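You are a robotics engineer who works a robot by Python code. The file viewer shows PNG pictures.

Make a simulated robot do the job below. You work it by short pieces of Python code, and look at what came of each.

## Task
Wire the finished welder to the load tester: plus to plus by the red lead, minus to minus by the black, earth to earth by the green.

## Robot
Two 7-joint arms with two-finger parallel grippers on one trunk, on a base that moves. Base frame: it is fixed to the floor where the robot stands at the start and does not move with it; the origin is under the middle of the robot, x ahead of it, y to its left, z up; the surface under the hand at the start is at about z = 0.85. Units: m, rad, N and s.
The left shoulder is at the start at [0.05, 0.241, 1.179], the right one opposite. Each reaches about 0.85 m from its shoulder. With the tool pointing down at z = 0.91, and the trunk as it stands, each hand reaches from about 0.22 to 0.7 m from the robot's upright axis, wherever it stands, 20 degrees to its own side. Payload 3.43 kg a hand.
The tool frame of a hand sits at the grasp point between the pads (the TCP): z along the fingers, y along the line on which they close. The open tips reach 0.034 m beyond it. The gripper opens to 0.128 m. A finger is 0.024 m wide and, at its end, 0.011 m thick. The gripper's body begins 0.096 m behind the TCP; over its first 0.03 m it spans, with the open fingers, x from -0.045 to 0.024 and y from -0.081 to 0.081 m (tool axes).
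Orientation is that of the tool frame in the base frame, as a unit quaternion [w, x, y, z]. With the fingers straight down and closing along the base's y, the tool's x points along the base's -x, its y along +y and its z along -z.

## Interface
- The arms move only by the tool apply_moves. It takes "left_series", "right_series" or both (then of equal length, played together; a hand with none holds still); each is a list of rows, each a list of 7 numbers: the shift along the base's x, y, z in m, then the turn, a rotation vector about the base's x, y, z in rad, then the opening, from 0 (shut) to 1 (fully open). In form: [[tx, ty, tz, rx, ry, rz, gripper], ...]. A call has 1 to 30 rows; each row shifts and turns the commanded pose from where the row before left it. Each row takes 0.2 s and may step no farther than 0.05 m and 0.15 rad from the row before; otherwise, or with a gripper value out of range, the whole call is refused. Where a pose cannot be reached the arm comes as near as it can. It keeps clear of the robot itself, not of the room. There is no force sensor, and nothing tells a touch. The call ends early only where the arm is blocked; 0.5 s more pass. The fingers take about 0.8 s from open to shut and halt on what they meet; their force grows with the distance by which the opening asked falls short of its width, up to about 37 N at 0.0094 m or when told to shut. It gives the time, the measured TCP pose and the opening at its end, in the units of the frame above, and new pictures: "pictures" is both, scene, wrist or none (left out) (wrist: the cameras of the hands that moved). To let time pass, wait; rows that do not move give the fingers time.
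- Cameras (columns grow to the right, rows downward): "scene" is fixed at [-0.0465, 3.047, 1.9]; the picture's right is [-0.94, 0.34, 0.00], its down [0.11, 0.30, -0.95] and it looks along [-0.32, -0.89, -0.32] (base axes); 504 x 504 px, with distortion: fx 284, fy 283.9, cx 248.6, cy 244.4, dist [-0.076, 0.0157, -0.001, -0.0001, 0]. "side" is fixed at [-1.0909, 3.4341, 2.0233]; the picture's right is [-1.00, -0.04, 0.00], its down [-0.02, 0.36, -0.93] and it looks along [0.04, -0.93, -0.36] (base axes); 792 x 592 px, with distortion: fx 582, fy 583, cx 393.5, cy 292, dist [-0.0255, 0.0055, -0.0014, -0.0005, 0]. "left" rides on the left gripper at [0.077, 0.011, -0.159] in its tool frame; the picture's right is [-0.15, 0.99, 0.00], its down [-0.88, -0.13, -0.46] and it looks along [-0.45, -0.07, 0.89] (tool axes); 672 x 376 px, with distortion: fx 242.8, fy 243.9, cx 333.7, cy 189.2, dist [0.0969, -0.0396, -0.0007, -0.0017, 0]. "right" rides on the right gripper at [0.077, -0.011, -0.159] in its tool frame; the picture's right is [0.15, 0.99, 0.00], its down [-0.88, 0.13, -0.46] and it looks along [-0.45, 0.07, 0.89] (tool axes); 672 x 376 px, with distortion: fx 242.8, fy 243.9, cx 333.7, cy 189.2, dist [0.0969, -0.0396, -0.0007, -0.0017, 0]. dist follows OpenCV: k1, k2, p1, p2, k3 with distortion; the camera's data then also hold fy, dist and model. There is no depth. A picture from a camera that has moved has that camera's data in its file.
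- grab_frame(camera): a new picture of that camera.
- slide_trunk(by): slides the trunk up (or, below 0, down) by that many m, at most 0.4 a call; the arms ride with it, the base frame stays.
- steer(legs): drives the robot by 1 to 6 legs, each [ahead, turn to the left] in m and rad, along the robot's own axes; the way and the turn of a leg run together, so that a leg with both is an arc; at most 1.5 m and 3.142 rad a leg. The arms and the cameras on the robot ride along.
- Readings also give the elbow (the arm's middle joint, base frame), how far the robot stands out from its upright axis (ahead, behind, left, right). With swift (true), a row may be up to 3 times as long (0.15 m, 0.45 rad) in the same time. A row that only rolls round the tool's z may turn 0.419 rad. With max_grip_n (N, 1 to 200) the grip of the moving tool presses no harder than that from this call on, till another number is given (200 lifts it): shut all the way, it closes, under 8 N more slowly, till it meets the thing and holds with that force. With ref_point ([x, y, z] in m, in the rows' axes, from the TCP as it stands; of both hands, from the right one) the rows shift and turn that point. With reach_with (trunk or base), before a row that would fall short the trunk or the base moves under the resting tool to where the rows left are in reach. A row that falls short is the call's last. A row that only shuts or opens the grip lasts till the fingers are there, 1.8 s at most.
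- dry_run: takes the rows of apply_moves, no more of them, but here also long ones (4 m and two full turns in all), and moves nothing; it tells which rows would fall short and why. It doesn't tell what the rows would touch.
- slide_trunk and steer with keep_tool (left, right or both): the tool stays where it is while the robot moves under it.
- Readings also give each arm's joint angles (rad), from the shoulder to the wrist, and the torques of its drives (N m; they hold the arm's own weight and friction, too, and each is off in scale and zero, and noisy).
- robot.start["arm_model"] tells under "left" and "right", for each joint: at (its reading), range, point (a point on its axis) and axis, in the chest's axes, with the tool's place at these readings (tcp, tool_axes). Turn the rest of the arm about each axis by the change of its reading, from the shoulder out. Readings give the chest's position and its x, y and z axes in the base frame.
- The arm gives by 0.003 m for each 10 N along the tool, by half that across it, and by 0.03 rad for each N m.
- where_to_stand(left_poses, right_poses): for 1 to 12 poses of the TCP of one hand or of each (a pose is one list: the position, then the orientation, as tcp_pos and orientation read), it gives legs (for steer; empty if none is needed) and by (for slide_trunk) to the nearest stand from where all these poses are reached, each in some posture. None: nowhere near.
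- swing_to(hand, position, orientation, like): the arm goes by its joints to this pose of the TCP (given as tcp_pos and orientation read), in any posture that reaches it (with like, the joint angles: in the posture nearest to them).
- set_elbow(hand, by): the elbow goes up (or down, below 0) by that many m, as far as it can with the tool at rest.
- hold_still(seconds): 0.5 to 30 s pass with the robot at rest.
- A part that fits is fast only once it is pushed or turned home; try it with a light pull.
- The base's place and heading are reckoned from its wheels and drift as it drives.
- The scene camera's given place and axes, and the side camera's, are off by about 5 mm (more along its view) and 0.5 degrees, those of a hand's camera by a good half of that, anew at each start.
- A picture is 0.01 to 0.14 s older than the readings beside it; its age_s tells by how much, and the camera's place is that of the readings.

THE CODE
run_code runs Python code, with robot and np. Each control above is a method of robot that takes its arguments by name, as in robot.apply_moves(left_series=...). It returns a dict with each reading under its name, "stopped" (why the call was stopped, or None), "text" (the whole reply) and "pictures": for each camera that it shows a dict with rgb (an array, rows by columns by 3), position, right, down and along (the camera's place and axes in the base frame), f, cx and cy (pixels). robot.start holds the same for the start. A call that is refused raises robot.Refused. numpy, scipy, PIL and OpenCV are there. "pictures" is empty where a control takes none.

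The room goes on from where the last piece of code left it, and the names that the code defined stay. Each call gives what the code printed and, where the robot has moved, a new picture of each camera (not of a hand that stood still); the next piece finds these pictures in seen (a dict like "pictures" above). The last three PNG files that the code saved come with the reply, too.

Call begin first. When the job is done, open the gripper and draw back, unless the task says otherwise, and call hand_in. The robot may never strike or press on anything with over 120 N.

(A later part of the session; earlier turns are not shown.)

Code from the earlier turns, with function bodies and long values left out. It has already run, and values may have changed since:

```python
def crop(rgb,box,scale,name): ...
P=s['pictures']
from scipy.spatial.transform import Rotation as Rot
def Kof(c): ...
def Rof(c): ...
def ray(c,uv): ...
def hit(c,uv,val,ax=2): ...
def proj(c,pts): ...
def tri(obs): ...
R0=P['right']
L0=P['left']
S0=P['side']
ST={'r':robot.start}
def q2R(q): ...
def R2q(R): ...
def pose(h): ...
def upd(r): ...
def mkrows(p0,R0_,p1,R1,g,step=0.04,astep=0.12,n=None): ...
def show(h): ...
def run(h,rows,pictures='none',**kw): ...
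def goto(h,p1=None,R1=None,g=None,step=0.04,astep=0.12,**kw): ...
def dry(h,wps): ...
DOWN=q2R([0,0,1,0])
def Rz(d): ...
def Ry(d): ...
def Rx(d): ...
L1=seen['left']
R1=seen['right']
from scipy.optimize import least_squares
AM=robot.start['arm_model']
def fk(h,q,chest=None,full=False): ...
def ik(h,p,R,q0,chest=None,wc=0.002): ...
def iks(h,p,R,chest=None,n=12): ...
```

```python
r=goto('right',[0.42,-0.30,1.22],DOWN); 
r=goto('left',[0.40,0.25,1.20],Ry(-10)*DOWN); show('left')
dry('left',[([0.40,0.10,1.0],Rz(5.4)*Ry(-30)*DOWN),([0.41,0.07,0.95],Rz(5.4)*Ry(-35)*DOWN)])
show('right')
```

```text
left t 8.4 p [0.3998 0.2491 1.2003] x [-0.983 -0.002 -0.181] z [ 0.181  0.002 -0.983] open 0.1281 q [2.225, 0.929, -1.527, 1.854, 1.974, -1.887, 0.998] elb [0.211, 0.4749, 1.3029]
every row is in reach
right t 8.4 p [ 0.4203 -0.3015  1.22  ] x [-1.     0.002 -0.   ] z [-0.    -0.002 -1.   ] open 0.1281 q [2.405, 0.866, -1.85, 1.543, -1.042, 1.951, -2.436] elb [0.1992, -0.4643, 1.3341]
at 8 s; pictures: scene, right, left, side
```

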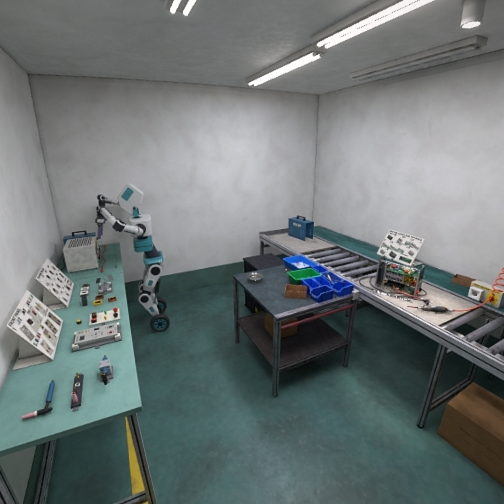

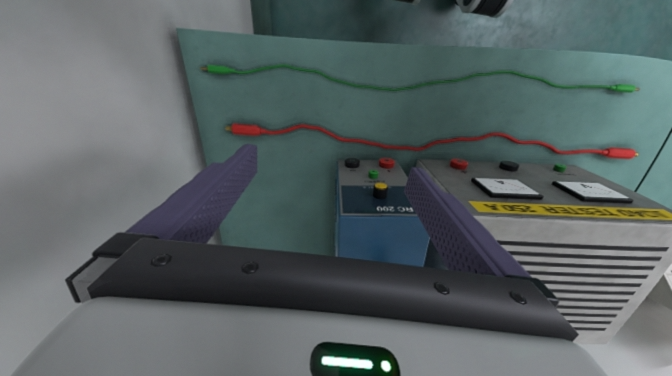

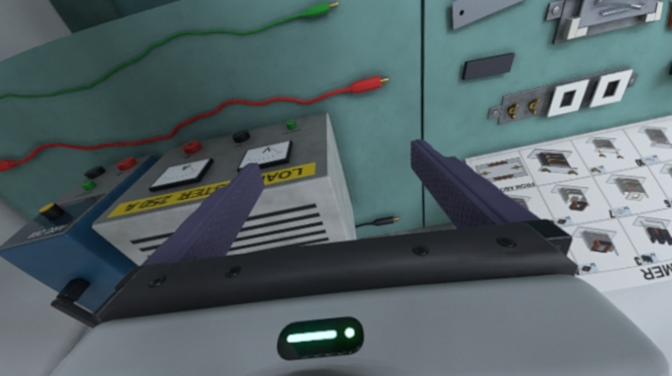

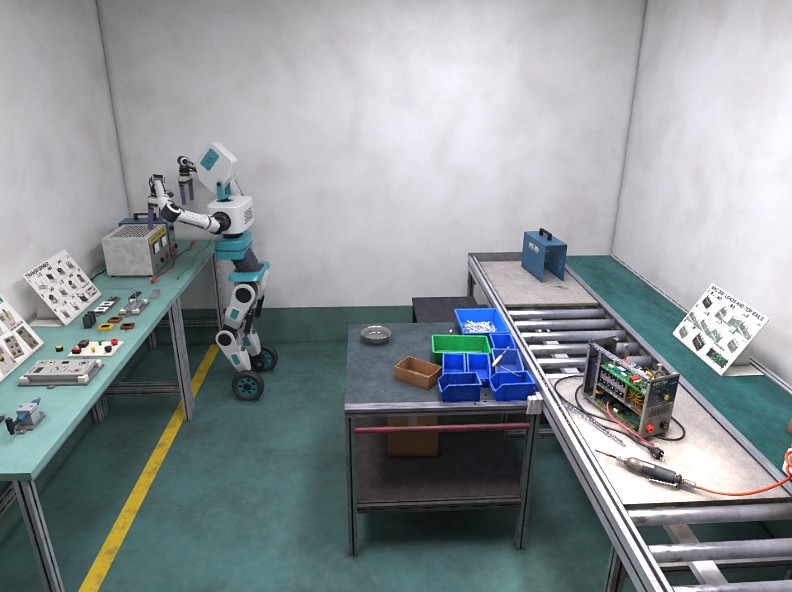

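```python
V={'R0':R0,'L0':L0,'L1':L1,'R1':R1,'R2':seen['right'],'L2':seen['left']}
r=goto('left',[0.39,0.10,1.0],Rz(5.4)*Ry(-30)*DOWN)
V['L3']=robot.grab_frame(camera='left')['pictures']['left']
r=goto('left',[0.41,0.05,0.93],Rz(5.4)*Ry(-40)*DOWN); show('left')
V['L4']=robot.grab_frame(camera='left')['pictures']['left']
def up(c,name,box=None,scale=2.5):
    rgb=c['rgb']
    if box is None: box=(0,0,672,280)
    crop(rgb,box,scale,name)
up(V['L4'],'a.png'); up(V['L3'],'b.png')
```

```text
left t 11.5 p [0.4084 0.0491 0.929 ] x [-0.762 -0.075 -0.644] z [ 0.641  0.063 -0.765] open 0.1281 q [1.778, 0.22, -1.993, 2.241, 0.904, -1.552, 2.224] elb [0.3515, 0.2915, 1.2327]
at 12 s; pictures: scene, left, side, a.png, b.png
```

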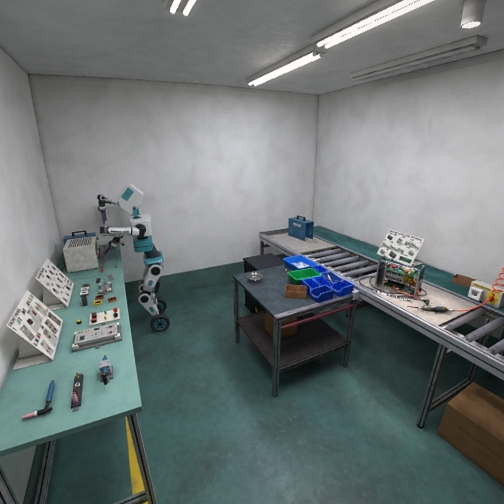

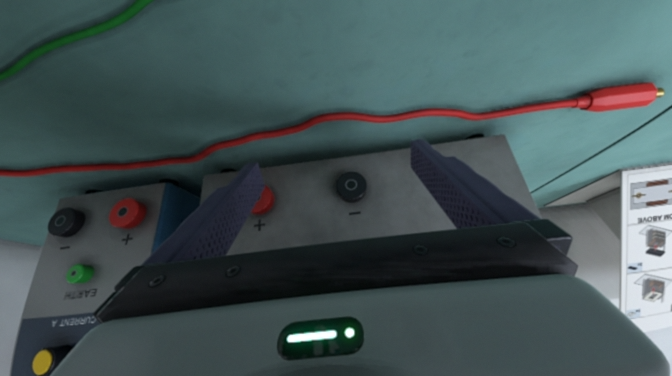

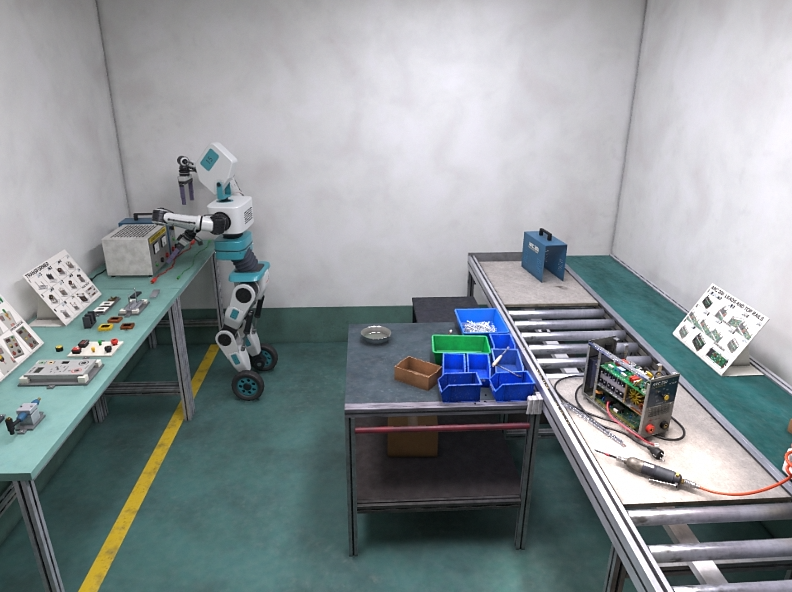

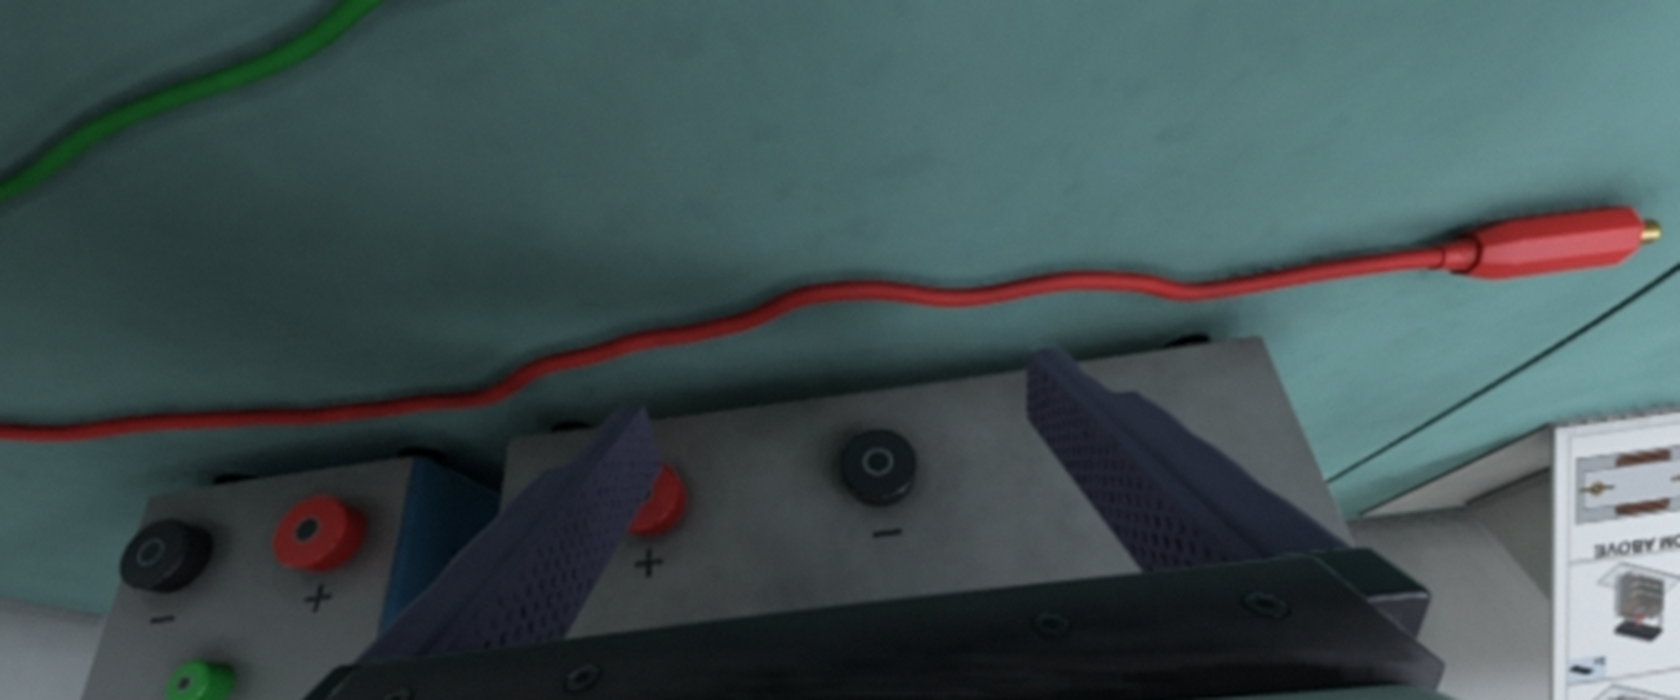

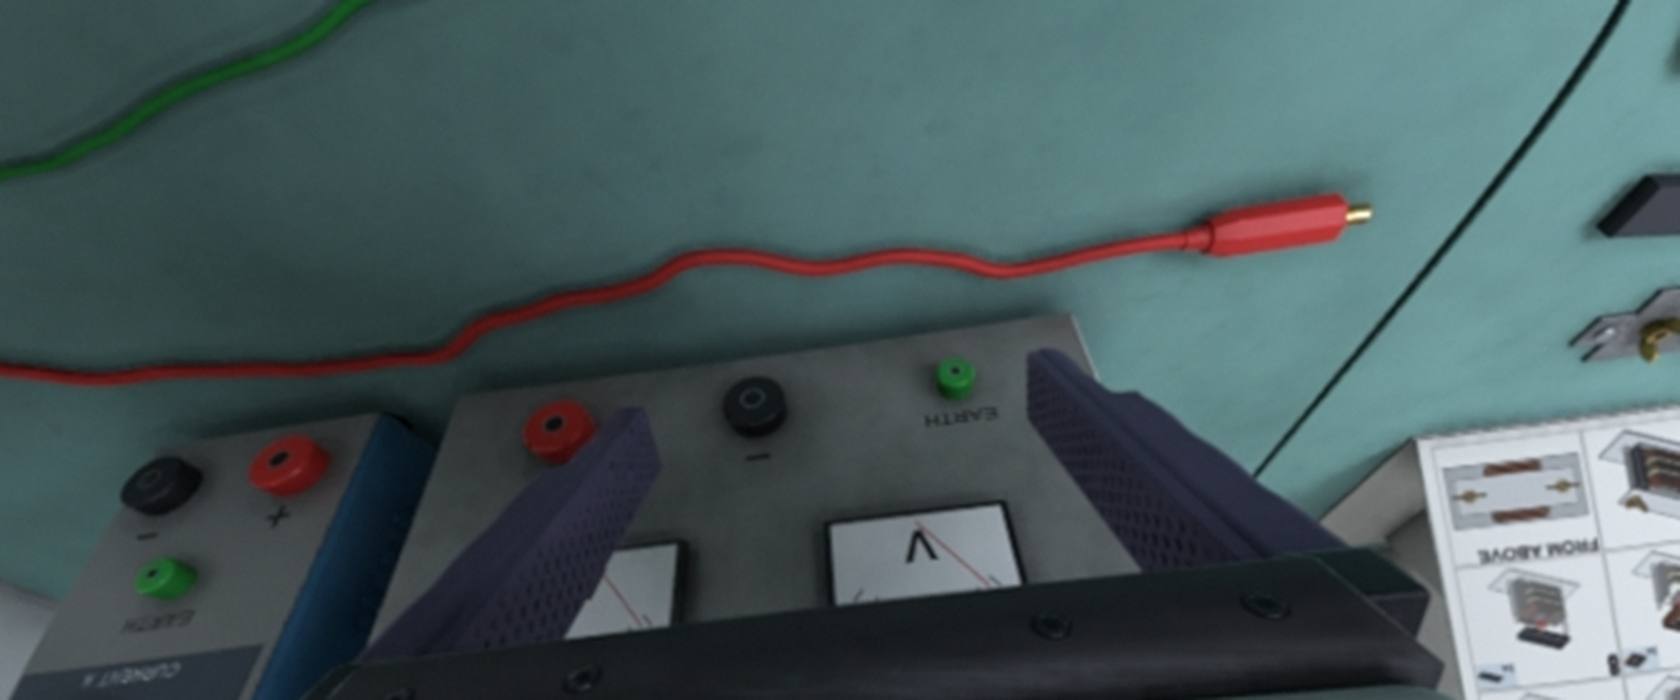

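```python
up(V['L4'],'a.png',(320,160,385,220),14)
up(V['L4'],'b.png',(35,185,165,295),9)
dry('left',[([0.39,0.10,1.0],Rz(5.4)*Ry(-30)*DOWN),([0.40,0.315,0.95],Rz(5.4)*DOWN)])
r=goto('left',[0.39,0.10,1.0],Rz(5.4)*Ry(-30)*DOWN)
r=goto('left',[0.385,0.315,0.93],Rz(5.4)*DOWN); show('left')
V['L5']=robot.grab_frame(camera='left')['pictures']['left']
up(V['L5'],'c.png',(250,110,450,230),7)
```

```text
every row is in reach
left t 14.9 p [0.3776 0.3146 0.9297] x [-0.996 -0.09  -0.   ] z [-0.     0.002 -1.   ] open 0.1281 q [1.847, 1.223, -1.934, 2.103, 1.597, -1.44, 0.953] elb [0.1692, 0.528, 1.2071]
at 15 s; pictures: scene, left, side, a.png, b.png, c.png
```

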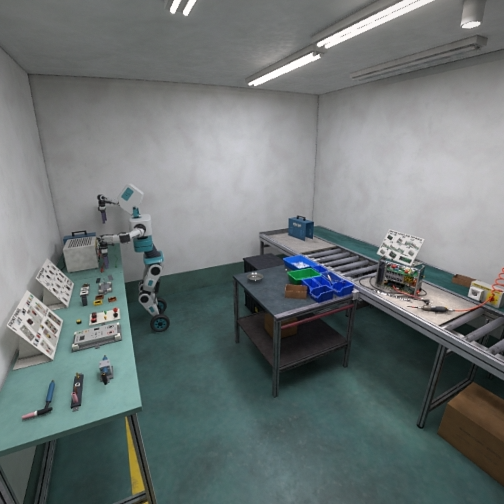

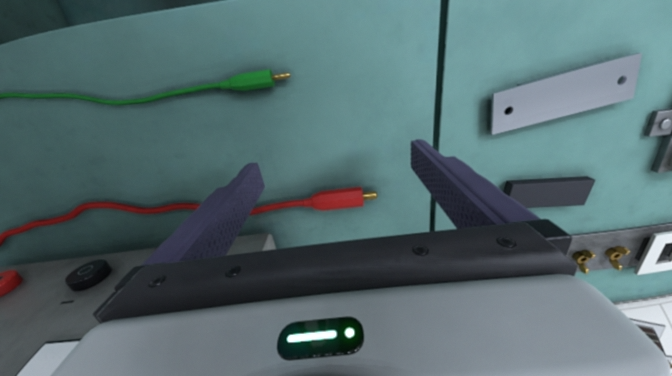

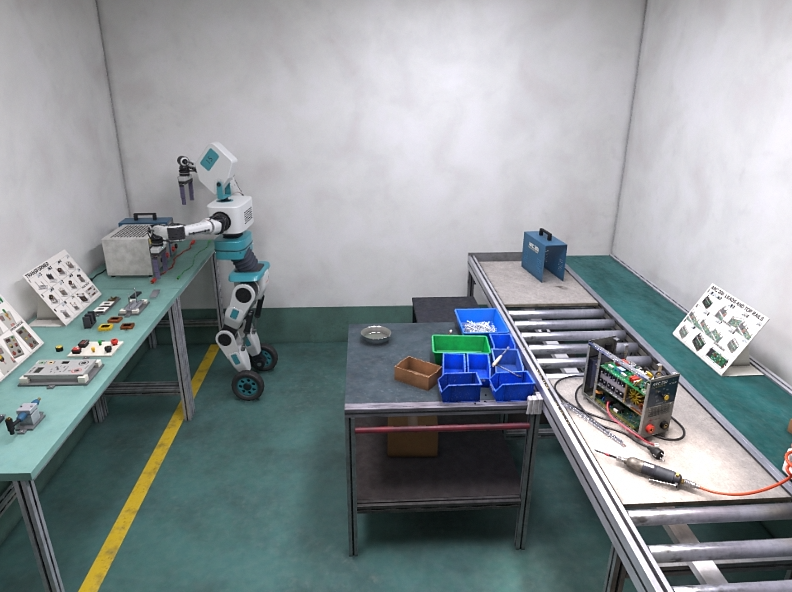

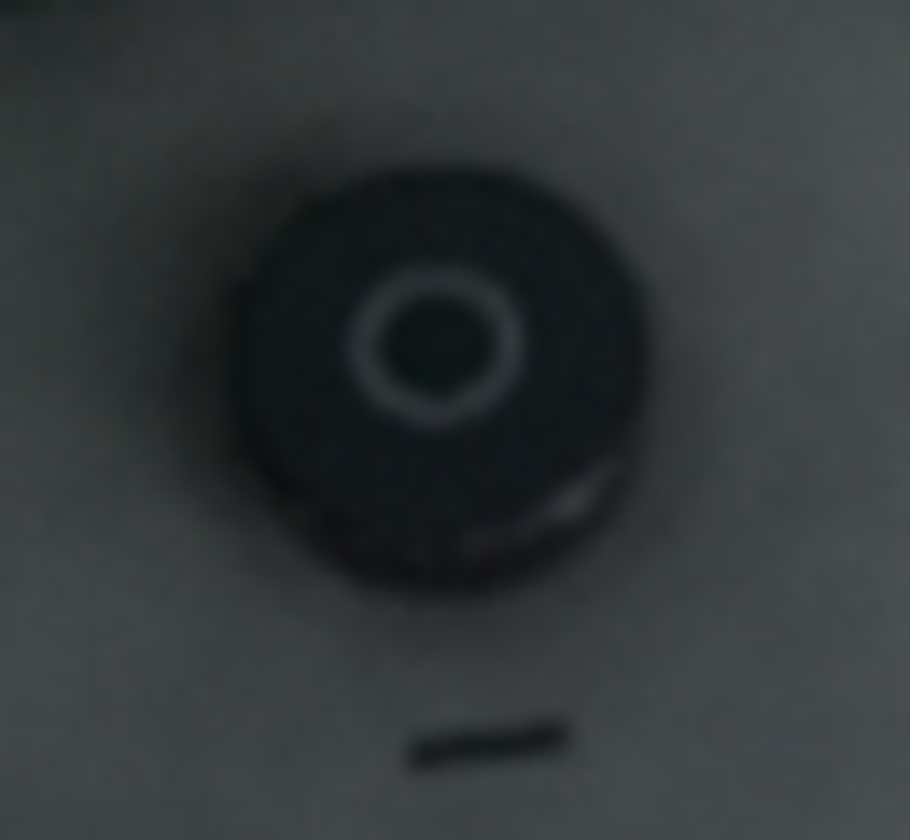

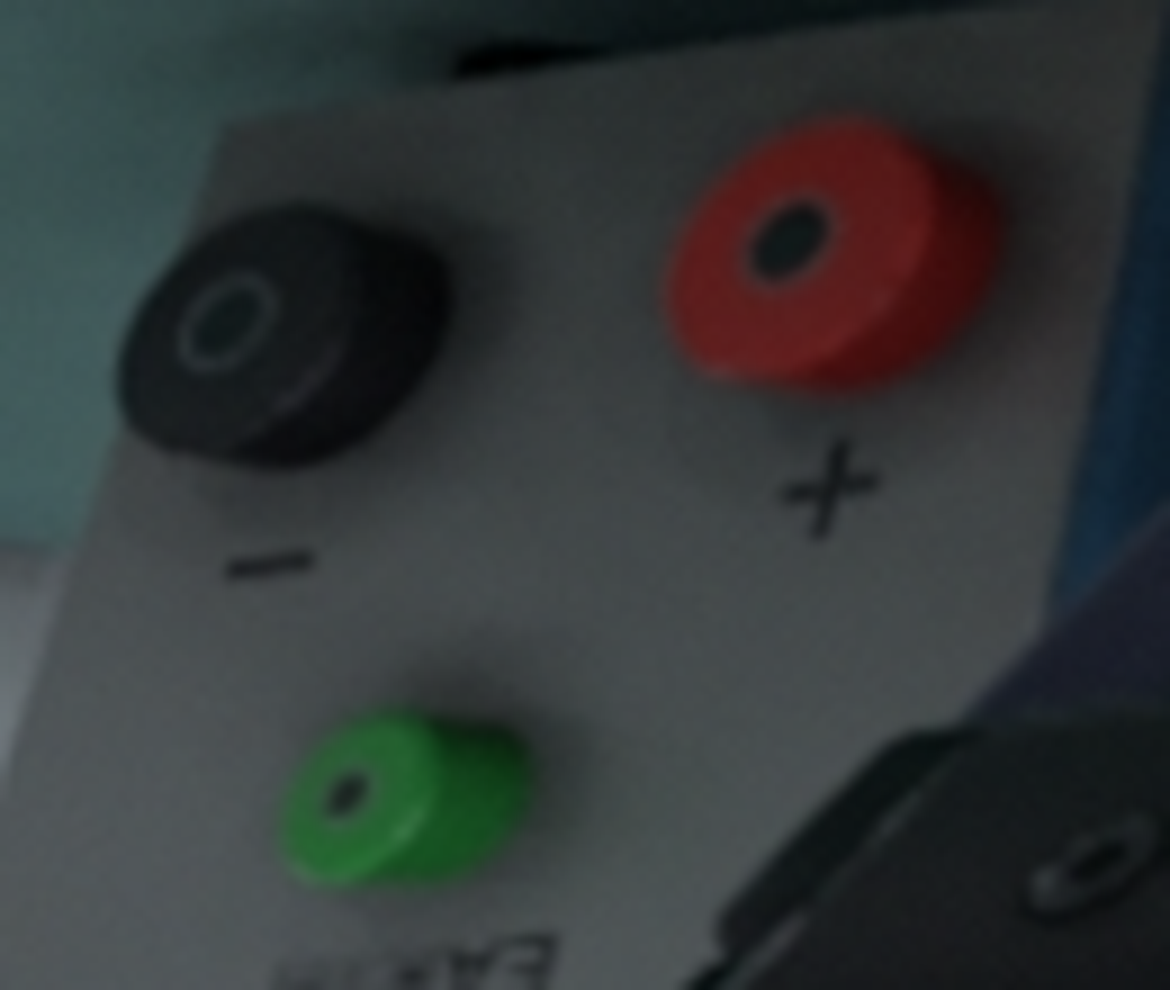

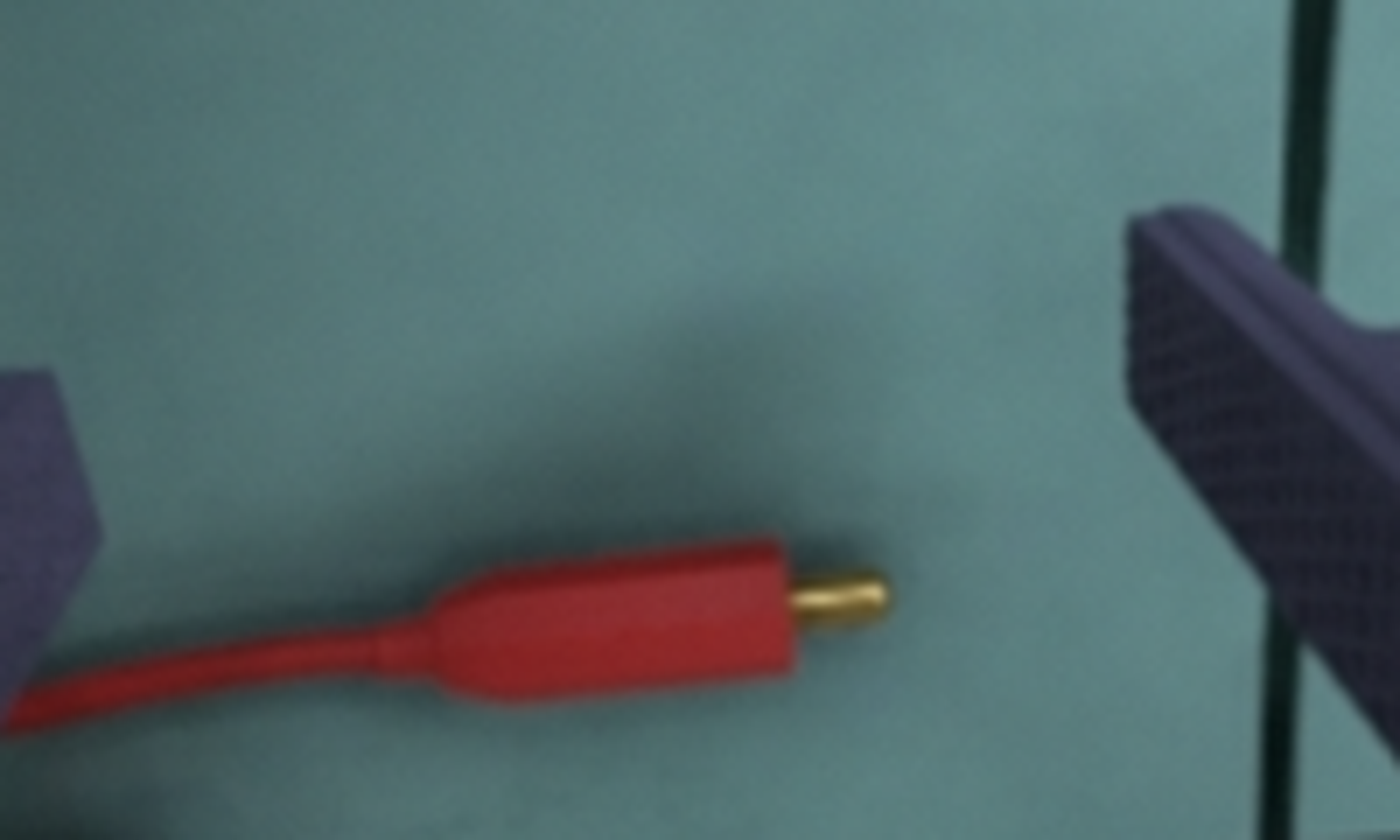

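```python
print(ST['r']['text'])
r=upd(robot.hold_still(seconds=1)); print(r['text'])
r=goto('left',[0.385,0.315,0.93],Rz(5.4)*DOWN); print(r['text'])
```

```text
time: 14.9
left_tcp_pos: [0.3776, 0.3146, 0.9297]
left_orientation: [0.0, -0.045, 0.999, 0.001]
left_opening: 0.1281
left_joint angles: [1.847, 1.223, -1.934, 2.103, 1.597, -1.44, 0.953]
left_joint torques: [9.61, -1.9, 5.61, 0.23, -0.23, -0.12, 0.01]
left_elbow: [0.1692, 0.528, 1.2071]
right_tcp_pos: [0.4204, -0.3017, 1.22]
right_orientation: [0.0, 0.001, 1.0, -0.001]
right_opening: 0.1281
right_joint angles: [2.405, 0.866, -1.85, 1.541, -1.042, 1.953, -2.436]
right_joint torques: [10.53, -5.56, 5.36, -1.99, 0.1, -0.04, 0.04]
right_elbow: [0.1957, -0.466, 1.3349]
left joints allow a turn about the tool's z of: [3.84, -1.92]
trunk travel left (down, up): [-0.35, 0.051]
robot x, y, heading: [0.0034, -0.002, 0.002]
stands out: [0.468, 0.28, 0.593, 0.533]
chest position: [-0.0007, -0.0003, 1.1803]
chest axes: [[1.0, 0.0, 0.0], [0.0, 1.0, 0.0002], [0.0, -0.0002, 1.0]]
time: 15.9
left_tcp_pos: [0.3779, 0.3144, 0.93]
left_orientation: [0.001, -0.045, 0.999, 0.002]
left_opening: 0.1281
left_joint angles: [1.847, 1.222, -1.932, 2.105, 1.595, -1.44, 0.955]
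left_joint torques: [9.19, -1.76, 5.67, -0.04, -0.14, -0.06, -0.03]
left_elbow: [0.1711, 0.5243, 1.2038]
right_tcp_pos: [0.4204, -0.3014, 1.2201]
right_orientation: [0.0, 0.001, 1.0, -0.001]
right_opening: 0.1281
right_joint angles: [2.405, 0.866, -1.85, 1.541, -1.042, 1.953, -2.436]
right_joint torques: [10.31, -5.02, 5.39, -1.91, 0.07, -0.06, 0.05]
right_elbow: [0.1957, -0.466, 1.3349]
trunk travel left (down, up): [-0.35, 0.051]
robot x, y, heading: [0.0034, -0.002, 0.002]
stands out: [0.468, 0.28, 0.593, 0.533]
chest position: [-0.0007, -0.0001, 1.1803]
chest axes: [[1.0, 0.0, 0.0], [0.0, 1.0, 0.0], [0.0, 0.0, 1.0]]
time: 16.6
left_tcp_pos: [0.3874, 0.3149, 0.9313]
left_orientation: [-0.001, -0.049, 0.999, -0.001]
left_opening: 0.1281
left_joint angles: [1.904, 1.197, -2.005, 2.068, 1.621, -1.407, 0.937]
left_joint torques: [9.22, -2.44, 5.54, 0.06, -0.22, 0.06, 0.01]
left_elbow: [0.1761, 0.5233, 1.2134]
right_tcp_pos: [0.42, -0.3012, 1.2207]
right_orientation: [0.0, 0.001, 1.0, -0.001]
right_opening: 0.1281
right_joint angles: [2.419, 0.864, -1.871, 1.543, -1.035, 1.943, -2.442]
right_joint torques: [9.67, -4.78, 4.94, -1.88, 0.0, -0.17, 0.11]
right_elbow: [0.2001, -0.4626, 1.337]
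left joints allow a turn about the tool's z of: [3.84, -1.92]
trunk travel left (down, up): [-0.35, 0.051]
robot x, y, heading: [0.0034, -0.002, 0.002]
stands out: [0.467, 0.28, 0.591, 0.533]
chest position: [-0.0009, 0.0013, 1.1811]
chest axes: [[1.0, 0.0, 0.0005], [0.0, 1.0, 0.0], [-0.0005, 0.0, 1.0]]
at 17 s; pictures: scene, left, side
```

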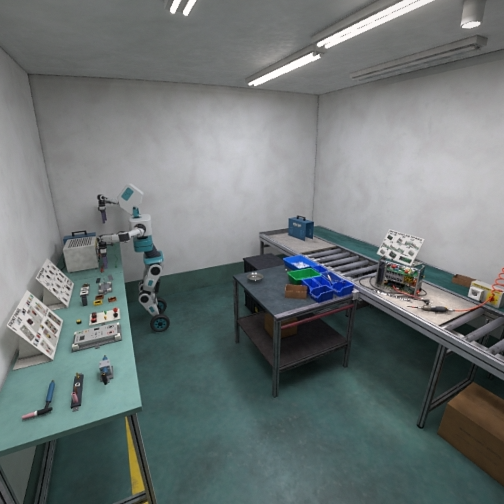

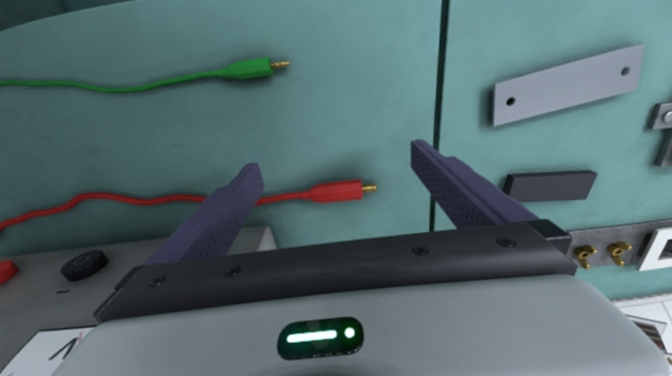

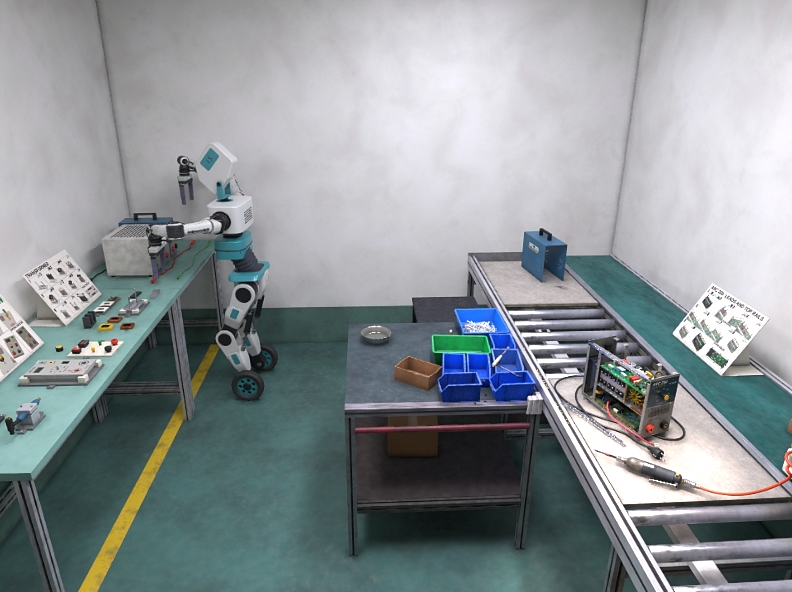

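```python
def settle(t=0.5): return upd(robot.hold_still(seconds=t))
def go(h,p1=None,R1=None,g=None,fix=1,tol=0.0007,**kw):
    p0,R0_=pose(h)
    if p1 is None:p1=p0
    if R1 is None:R1=R0_
    p1=np.array(p1,float)
    r=goto(h,p1,R1,g,**kw)
    if r.get('stopped'): return r
    if any('short' in k for k in r): print(r['text']); return r
    settle()
    for i in range(fix):
        p,R=pose(h); e=np.linalg.norm(p-p1); a=(R*R1.inv()).magnitude()
        if e>0.02: print('far off',e); break
        if e<tol and a<0.006: break
        r=goto(h,p1,R1); settle()
    return r
def snap(cam,name=None):
    r=robot.grab_frame(camera=cam); c=r['pictures'][cam]
    if cam in('left','right'):
        c['tcp']=pose(cam); c['hand']=cam
    c['poses']={h:pose(h) for h in('left','right')}
    if name: V[name]=c
    return c
print(robot.grab_frame(camera='left').keys())
dry('left',[([0.36,0.2,1.0],Rz(5.4)*DOWN),([0.36,-0.03,1.0],Rz(-30)*DOWN)])
dry('right',[([0.40,-0.25,1.15],Rx(35)*DOWN)])
```

```text
dict_keys(['stopped', 'text', 'taken', 'pictures'])
every row is in reach
every row is in reach
at 17 s; pictures: scene, side
```

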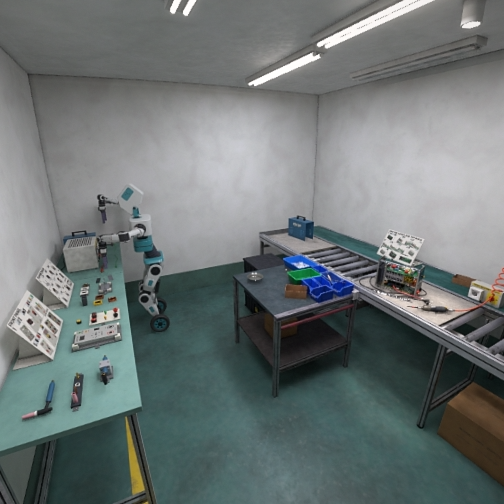

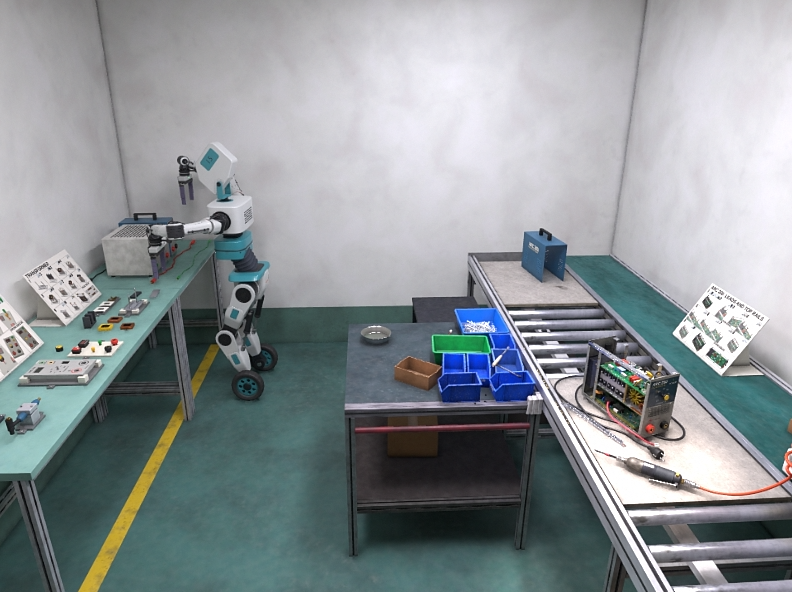

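```python
go('left',[0.36,0.25,1.0],DOWN,fix=0)
go('left',[0.36,0.06,0.98],DOWN,fix=0); show('left')
go('right',[0.38,-0.19,1.10],Rx(40)*DOWN,fix=0); show('right')
c=snap('right','R3'); snap('left','L6')
up(c,'a.png',(200,0,672,280),3)
```

```text
left t 20.1 p [0.3603 0.0566 0.9782] x [-1.     0.002 -0.   ] z [-0.    -0.002 -1.   ] open 0.1281 q [1.892, 0.422, -1.785, 1.998, 1.812, -1.382, 1.517] elb [0.3241, 0.3505, 1.2643]
right t 22.2 p [ 0.3782 -0.1893  1.0988] x [-1.     0.004  0.001] z [ 0.001  0.646 -0.763] open 0.1281 q [2.093, 1.264, -1.829, 2.023, -0.808, 1.239, -2.429] elb [0.1497, -0.5299, 1.2285]
at 22 s; pictures: scene, right, left, side, a.png
```

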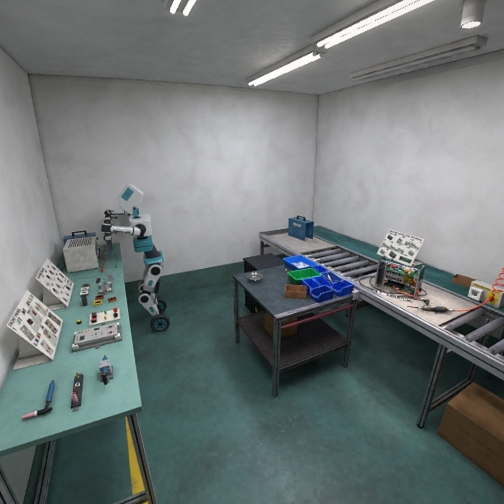

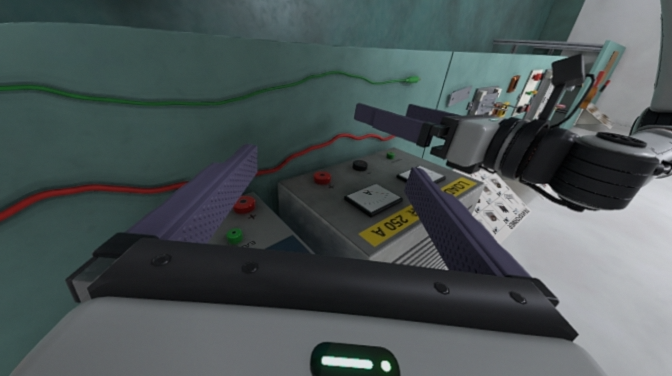

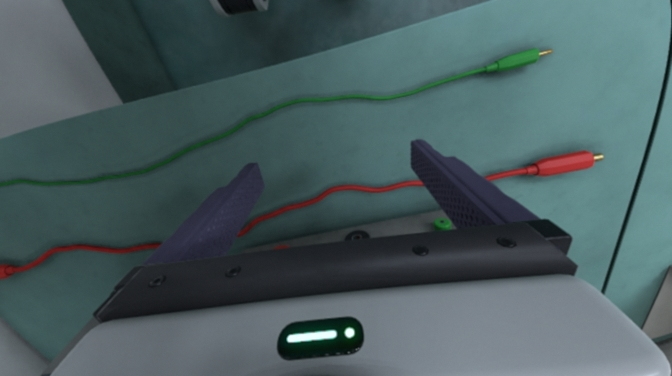

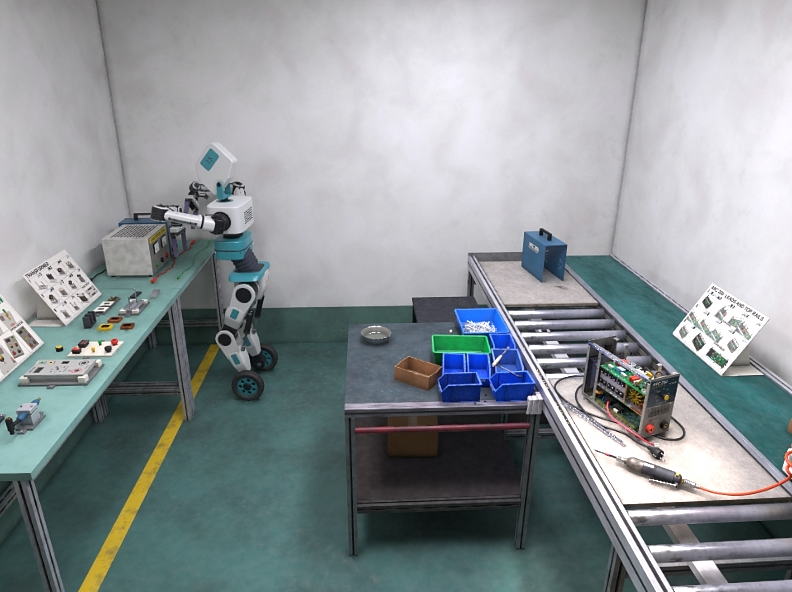

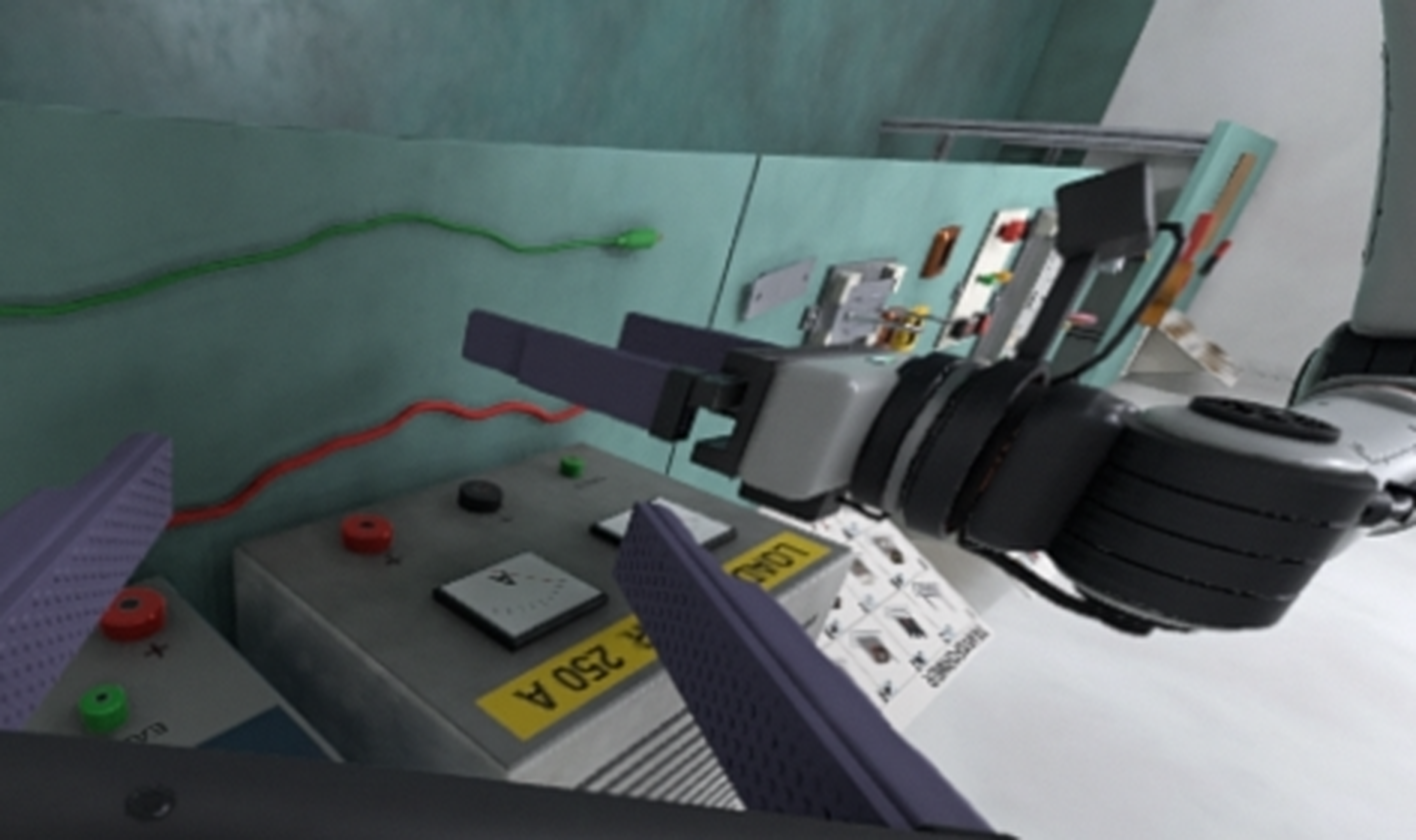

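```python
from scipy.ndimage import map_coordinates
from scipy.optimize import minimize
PSI=5.4
def UV(psi=None):
    a=np.radians(PSI if psi is None else psi); return np.array([np.cos(a),np.sin(a),0]),np.array([-np.sin(a),np.cos(a),0]),np.array([0,0,1.])
def samp(c,pts):
    uv=proj(c,pts); im=c['rgb'].astype(float)
    return np.stack([map_coordinates(im[...,k],[uv[:,1],uv[:,0]],order=1,mode='nearest') for k in range(3)],-1)
def findsock(c,p,rad,srch=0.005):
    U,Vv,Z=UV(); rs=np.linspace(0.0006,rad,12); th=np.linspace(0,2*np.pi,24,endpoint=False)
    offs=(rs[:,None,None]*(np.cos(th)[None,:,None]*Vv+np.sin(th)[None,:,None]*Z)).reshape(-1,3)
    def cost(x):
        s=samp(c,p+x[0]*Vv*1e-3+x[1]*Z*1e-3+offs).reshape(12,24,3)
        return s.var(1).sum(-1).mean()/(s.reshape(-1,3).var(0).sum()+4)
    g=np.arange(-srch*1e3,srch*1e3+.1,1.0)
    best=min(((cost((a,b)),a,b) for a in g for b in g))
    o=minimize(cost,best[1:],method='Nelder-Mead',options=dict(xatol=0.02,fatol=1e-4,initial_simplex=np.array(best[1:])+np.array([[0,0],[.5,0],[0,.5]])))
    return proj(c,p+o.x[0]*Vv*1e-3+o.x[1]*Z*1e-3)[0],o.fun
L3,L4=V['L3'],V['L4']
SK={}
SK['T-']=tri([(L3,(751/2.5-.3,399/2.5-.3)),(L4,(877/2.5-.3,461/2.5-.3)),(V['R3'],(200+480/3,492/3))]);
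SK['W+']=tri([(L3,(279/2.5-.3,459/2.5-.3)),(L4,(306/2.5-.3,529/2.5-.3)),(V['R3'],(200+130/3,605/3))]);
SK['W-']=tri([(L3,(147/2.5-.3,479/2.5-.3)),(L4,(150/2.5-.3,552/2.5-.3)),(R0,(293,161))]);
SK['WE']=tri([(L3,(153/2.5-.3,574/2.5-.3)),(L4,(184/2.5-.3,684/2.5-.3)),(V['R3'],(200+102/3,700/3))]);
SK['T+']=tri([(L3,(553/2.5-.3,425/2.5-.3)),(V['R3'],(200+367/3,527/3))]);
SK['TE']=tri([(L3,(955/2.5-.3,371/2.5-.3)),(V['R3'],(200+571/3,462/3)),(V['L6'],(443,222))]);
for k,v in SK.items(): print(k,v)
SK={k:v[0] for k,v in SK.items()}
print('red tip',tri([(L3,(1372/2.5,213/2.5)),(L4,(1662/2.5,232/2.5)),(V['L5'],(250+893/7-.4,594/7+110-.4)),(V['L6'],(604,157))]))
```

```text
T- (array([0.4743, 0.0668, 0.902 ]), [array([0.1, 0.9]), array([0.8, 0.6]), array([-0.7, -0.7])])
W+ (array([ 0.5019, -0.1754,  0.8969]), [array([0.5, 1.1]), array([1.1, 0.7]), array([-1. , -1.4])])
W- (array([ 0.5154, -0.2513,  0.8942]), [array([1.8, 1.6]), array([ 0.8, -0.3]), array([-0.5, -1.4])])
WE (array([ 0.5073, -0.2112,  0.955 ]), [array([0.7, 1.4]), array([1.2, 0.7]), array([-1.5, -1.8])])
T+ (array([ 0.4826, -0.0316,  0.9031]), [array([0.6, 1.2]), array([-0.5, -0.7])])
TE (array([0.4642, 0.167 , 0.9016]), [array([ 0.1, -0. ]), array([-0.3, -0.7]), array([0.5, 1.4])])
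red tip (array([0.4299, 0.3592, 0.8587]), [array([ 0. , -0.9]), array([ 0.2, -1.3]), array([-0.7,  1.4]), array([1.6, 0.2])])
at 22 s; pictures: none, as the robot has not moved
```

```python
go('right',[0.38,-0.20,1.16],DOWN,fix=0); go('left',[0.36,0.2,1.16],DOWN,fix=0); show('right'); show('left')
r=upd(robot.steer(legs=[[-0.12,0.0],[0,-0.30],[-0.17,0.0],[0,0.392]])); print(r['text'])
```

```text
right t 26.6 p [ 0.3811 -0.2002  1.1612] x [-1.    -0.002 -0.002] z [ 0.002  0.002 -1.   ] open 0.1281 q [2.386, 0.78, -1.861, 1.854, -0.949, 1.709, -2.112] elb [0.2149, -0.4445, 1.3445]
left t 26.6 p [0.3602 0.2025 1.1613] x [-1.     0.002  0.002] z [-0.002  0.    -1.   ] open 0.1281 q [2.203, 0.84, -1.592, 1.923, 2.138, -1.834, 1.152] elb [0.23, 0.4607, 1.3111]
time: 31.3
left_tcp_pos: [0.06, 0.2867, 1.1611]
left_orientation: [0.0, -0.041, 0.999, 0.001]
left_opening: 0.1281
left_joint angles: [2.203, 0.84, -1.592, 1.923, 2.138, -1.836, 1.154]
left_joint torques: [9.82, -1.92, 4.86, -2.43, -0.12, -0.06, -0.06]
left_elbow: [-0.0917, 0.5293, 1.3108]
right_tcp_pos: [0.118, -0.1139, 1.1619]
right_orientation: [0.001, -0.045, 0.999, -0.001]
right_opening: 0.1281
right_joint angles: [2.384, 0.782, -1.859, 1.852, -0.951, 1.71, -2.112]
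right_joint torques: [9.52, -2.72, 5.3, -2.45, 0.03, 0.0, 0.02]
right_elbow: [-0.0234, -0.3745, 1.3433]
trunk travel left (down, up): [-0.349, 0.052]
robot x, y, heading: [-0.2808, 0.0549, 0.085]
stands out: [0.427, 0.28, 0.519, 0.513]
chest position: [-0.2805, 0.0537, 1.1788]
chest axes: [[0.9961, 0.0888, 0.0001], [-0.0888, 0.9961, -0.0002], [-0.0001, 0.0002, 1.0]]
at 31 s; pictures: scene, right, left, side
```

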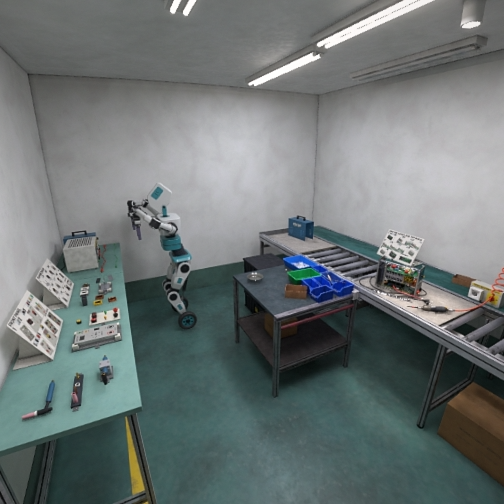

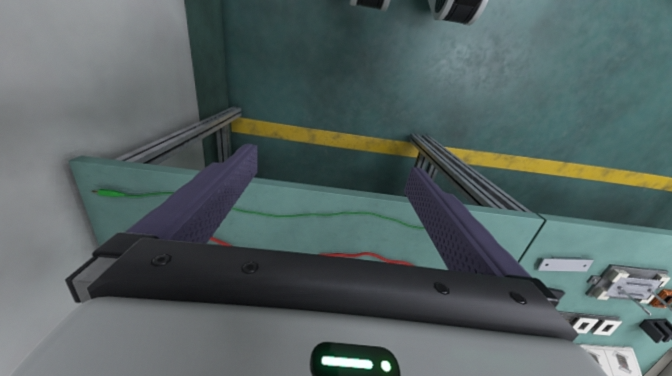

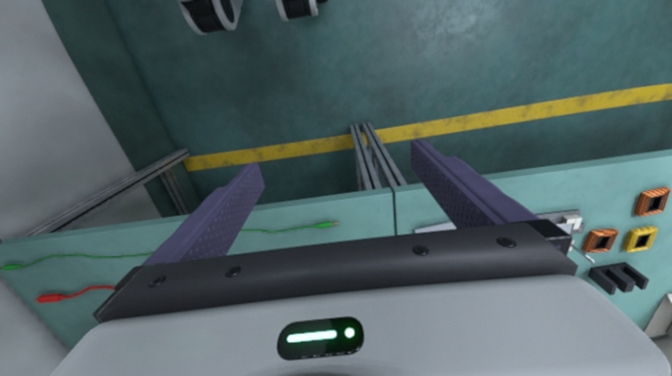

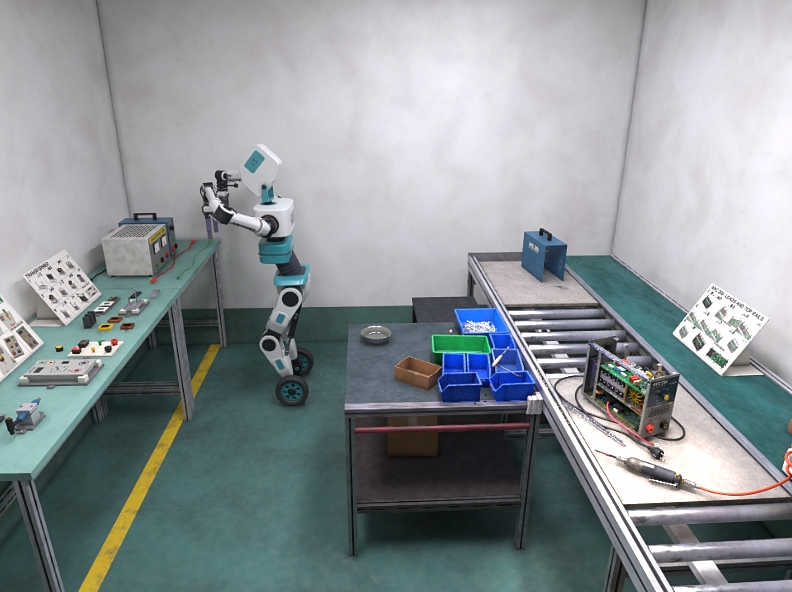

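```python
def HR(psi,al,roll=0):
    return Rz(psi)*Rx(roll)*Ry(-al)*DOWN
ch=(np.array([-0.03,0.076,1.179]),Rz(5).as_matrix())
for n,h,p,R in [('redR','right',[0.492,-0.47,0.885],HR(-85,25)),('grnR','right',[0.39,-0.51,0.885],HR(-85,25)),('W-','right',[0.46,-0.255,0.92],HR(8,25)),('T+','left',[0.43,-0.03,0.92],HR(5,25)),('redL','left',[0.43,0.305,0.885],HR(95,25)),('grnL','left',[0.315,0.23,0.885],HR(95,25)),('sideW','left',[0.42,-0.05,0.92],HR(0,0,-45)),('sideT','right',[0.40,-0.08,0.92],HR(0,0,45))]:
    print(n); iks(h,p,R,ch,n=8)
```

```text
redR
right [ 1.31  1.2  -1.47  1.38  1.07 -1.5   1.8 ] margin 0.50 elbow [ 0.192 -0.429  1.147]
right [ 1.44  1.2  -1.65  1.38 -2.01  1.46 -1.32] margin 0.55 elbow [ 0.195 -0.429  1.161]
right [ 1.85  0.01  2.24  1.38  0.8   0.63 -2.51] margin 0.33 elbow [ 0.343 -0.153  1.251]
right [-1.    2.22  0.32  1.38  1.64 -1.03  1.91] margin 0.15 elbow [ 0.234 -0.387  1.266]
right [ 1.02 -0.06  1.06  1.38 -1.12 -1.47  0.48] margin 0.34 elbow [ 0.31  -0.136  1.026]
grnR
right [-0.46  1.81 -0.    1.71  1.28 -1.19  1.92] margin 0.69 elbow [ 0.118 -0.455  1.237]
right [ 0.82  1.54 -1.06  1.71 -2.06  1.43 -1.32] margin 0.57 elbow [ 0.094 -0.466  1.168]
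right [ 1.32 -0.13  1.56  1.71 -1.31 -1.14 -0.01] margin 0.27 elbow [ 0.338 -0.113  1.101]
W-
right [ 2.23 -0.23  2.46  2.09 -1.33 -0.76 -1.9 ] margin 0.11 elbow [ 0.285 -0.079  1.354]
right [-0.56  2.04  0.17  2.09 -1.79  0.68 -2.29] margin 0.43 elbow [ 0.158 -0.425  1.291]
right [ 1.19  1.43 -1.32  2.09 -1.95  1.14 -2.46] margin 0.43 elbow [ 0.128 -0.457  1.16 ]
T+
left [ 1.55 -0.22 -1.69  1.41  1.13 -1.49  1.68] margin 0.18 elbow [0.303 0.259 1.169]
left [ 1.63 -0.24 -1.77  1.41 -1.92  1.41 -1.43] margin 0.16 elbow [0.302 0.255 1.193]
redL
left [ 1.71  0.36 -2.02  1.56 -1.6   1.58 -0.39] margin 0.43 elbow [0.284 0.438 1.211]
grnL
left [ 1.78  0.22 -2.05  1.91 -1.49  1.54  0.05] margin 0.47 elbow [0.295 0.398 1.233]
sideW
left [ 2.01 -0.14 -2.5   1.49  0.6   0.41  2.88] margin 0.07 elbow [0.286 0.29  1.293]
left [ 1.25  0.2  -1.45  1.48 -1.53  0.89 -2.09] margin 0.60 elbow [0.287 0.387 1.084]
sideT
right [ 2.11 -0.21  2.57  1.93 -1.68 -1.4  -1.32] margin 0.00 elbow [ 0.306 -0.083  1.321]
right [-0.83  2.38  0.16  1.93  0.23  0.59  2.61] margin 0.18 elbow [ 0.24  -0.354  1.318]
right [ 0.57  1.11 -0.65  1.93 -1.31  1.19 -2.54] margin 0.46 elbow [ 0.158 -0.423  1.062]
at 31 s; pictures: none, as the robot has not moved
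```

```python
r=upd(robot.steer(legs=[[0.25,0.0]])); settle(); print(ST['r']['text'])
go('left',[0.34,0.33,1.10],HR(5,0),fix=0)
CAL=[]
views=[([0.40,-0.20,1.02],HR(5,25)),([0.43,-0.20,0.95],HR(8,40)),([0.42,-0.27,0.94],HR(35,30)),([0.42,-0.13,0.94],HR(-25,30)),([0.42,-0.15,0.94],HR(5,25,30)),([0.41,-0.2,0.94],HR(5,25,-30)),([0.40,-0.02,0.95],HR(5,35)),([0.39,0.08,0.95],HR(25,35))]
dry('right',views)
```

```text
time: 33.9
left_tcp_pos: [0.3064, 0.314, 1.1615]
left_orientation: [-0.001, -0.048, 0.999, 0.0]
left_opening: 0.1281
left_joint angles: [2.203, 0.84, -1.592, 1.923, 2.138, -1.836, 1.154]
left_joint torques: [10.1, -1.4, 4.96, -2.48, -0.15, -0.04, -0.06]
left_elbow: [0.1504, 0.5571, 1.3051]
right_tcp_pos: [0.3664, -0.085, 1.1616]
right_orientation: [0.001, -0.05, 0.999, -0.001]
right_opening: 0.1281
right_joint angles: [2.384, 0.78, -1.859, 1.852, -0.951, 1.71, -2.112]
right_joint torques: [9.7, -2.93, 4.96, -2.9, 0.06, -0.08, 0.03]
right_elbow: [0.2261, -0.3443, 1.342]
trunk travel left (down, up): [-0.349, 0.052]
robot x, y, heading: [-0.0323, 0.076, 0.1]
stands out: [0.427, 0.28, 0.519, 0.513]
chest position: [-0.0328, 0.0769, 1.1781]
chest axes: [[0.995, 0.0996, 0.0], [-0.0996, 0.995, 0.0], [0.0, 0.0, 1.0]]
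right hand would fall short: row 3 (row 3: joint 7 at its end (1 is at the shoulder); short by 0.017 m and 0.122 rad; another posture of the arm reaches the last pose; with reach_with the robot looks for a place from which the rows are in reach)
at 36 s; pictures: scene, right, left, side
```

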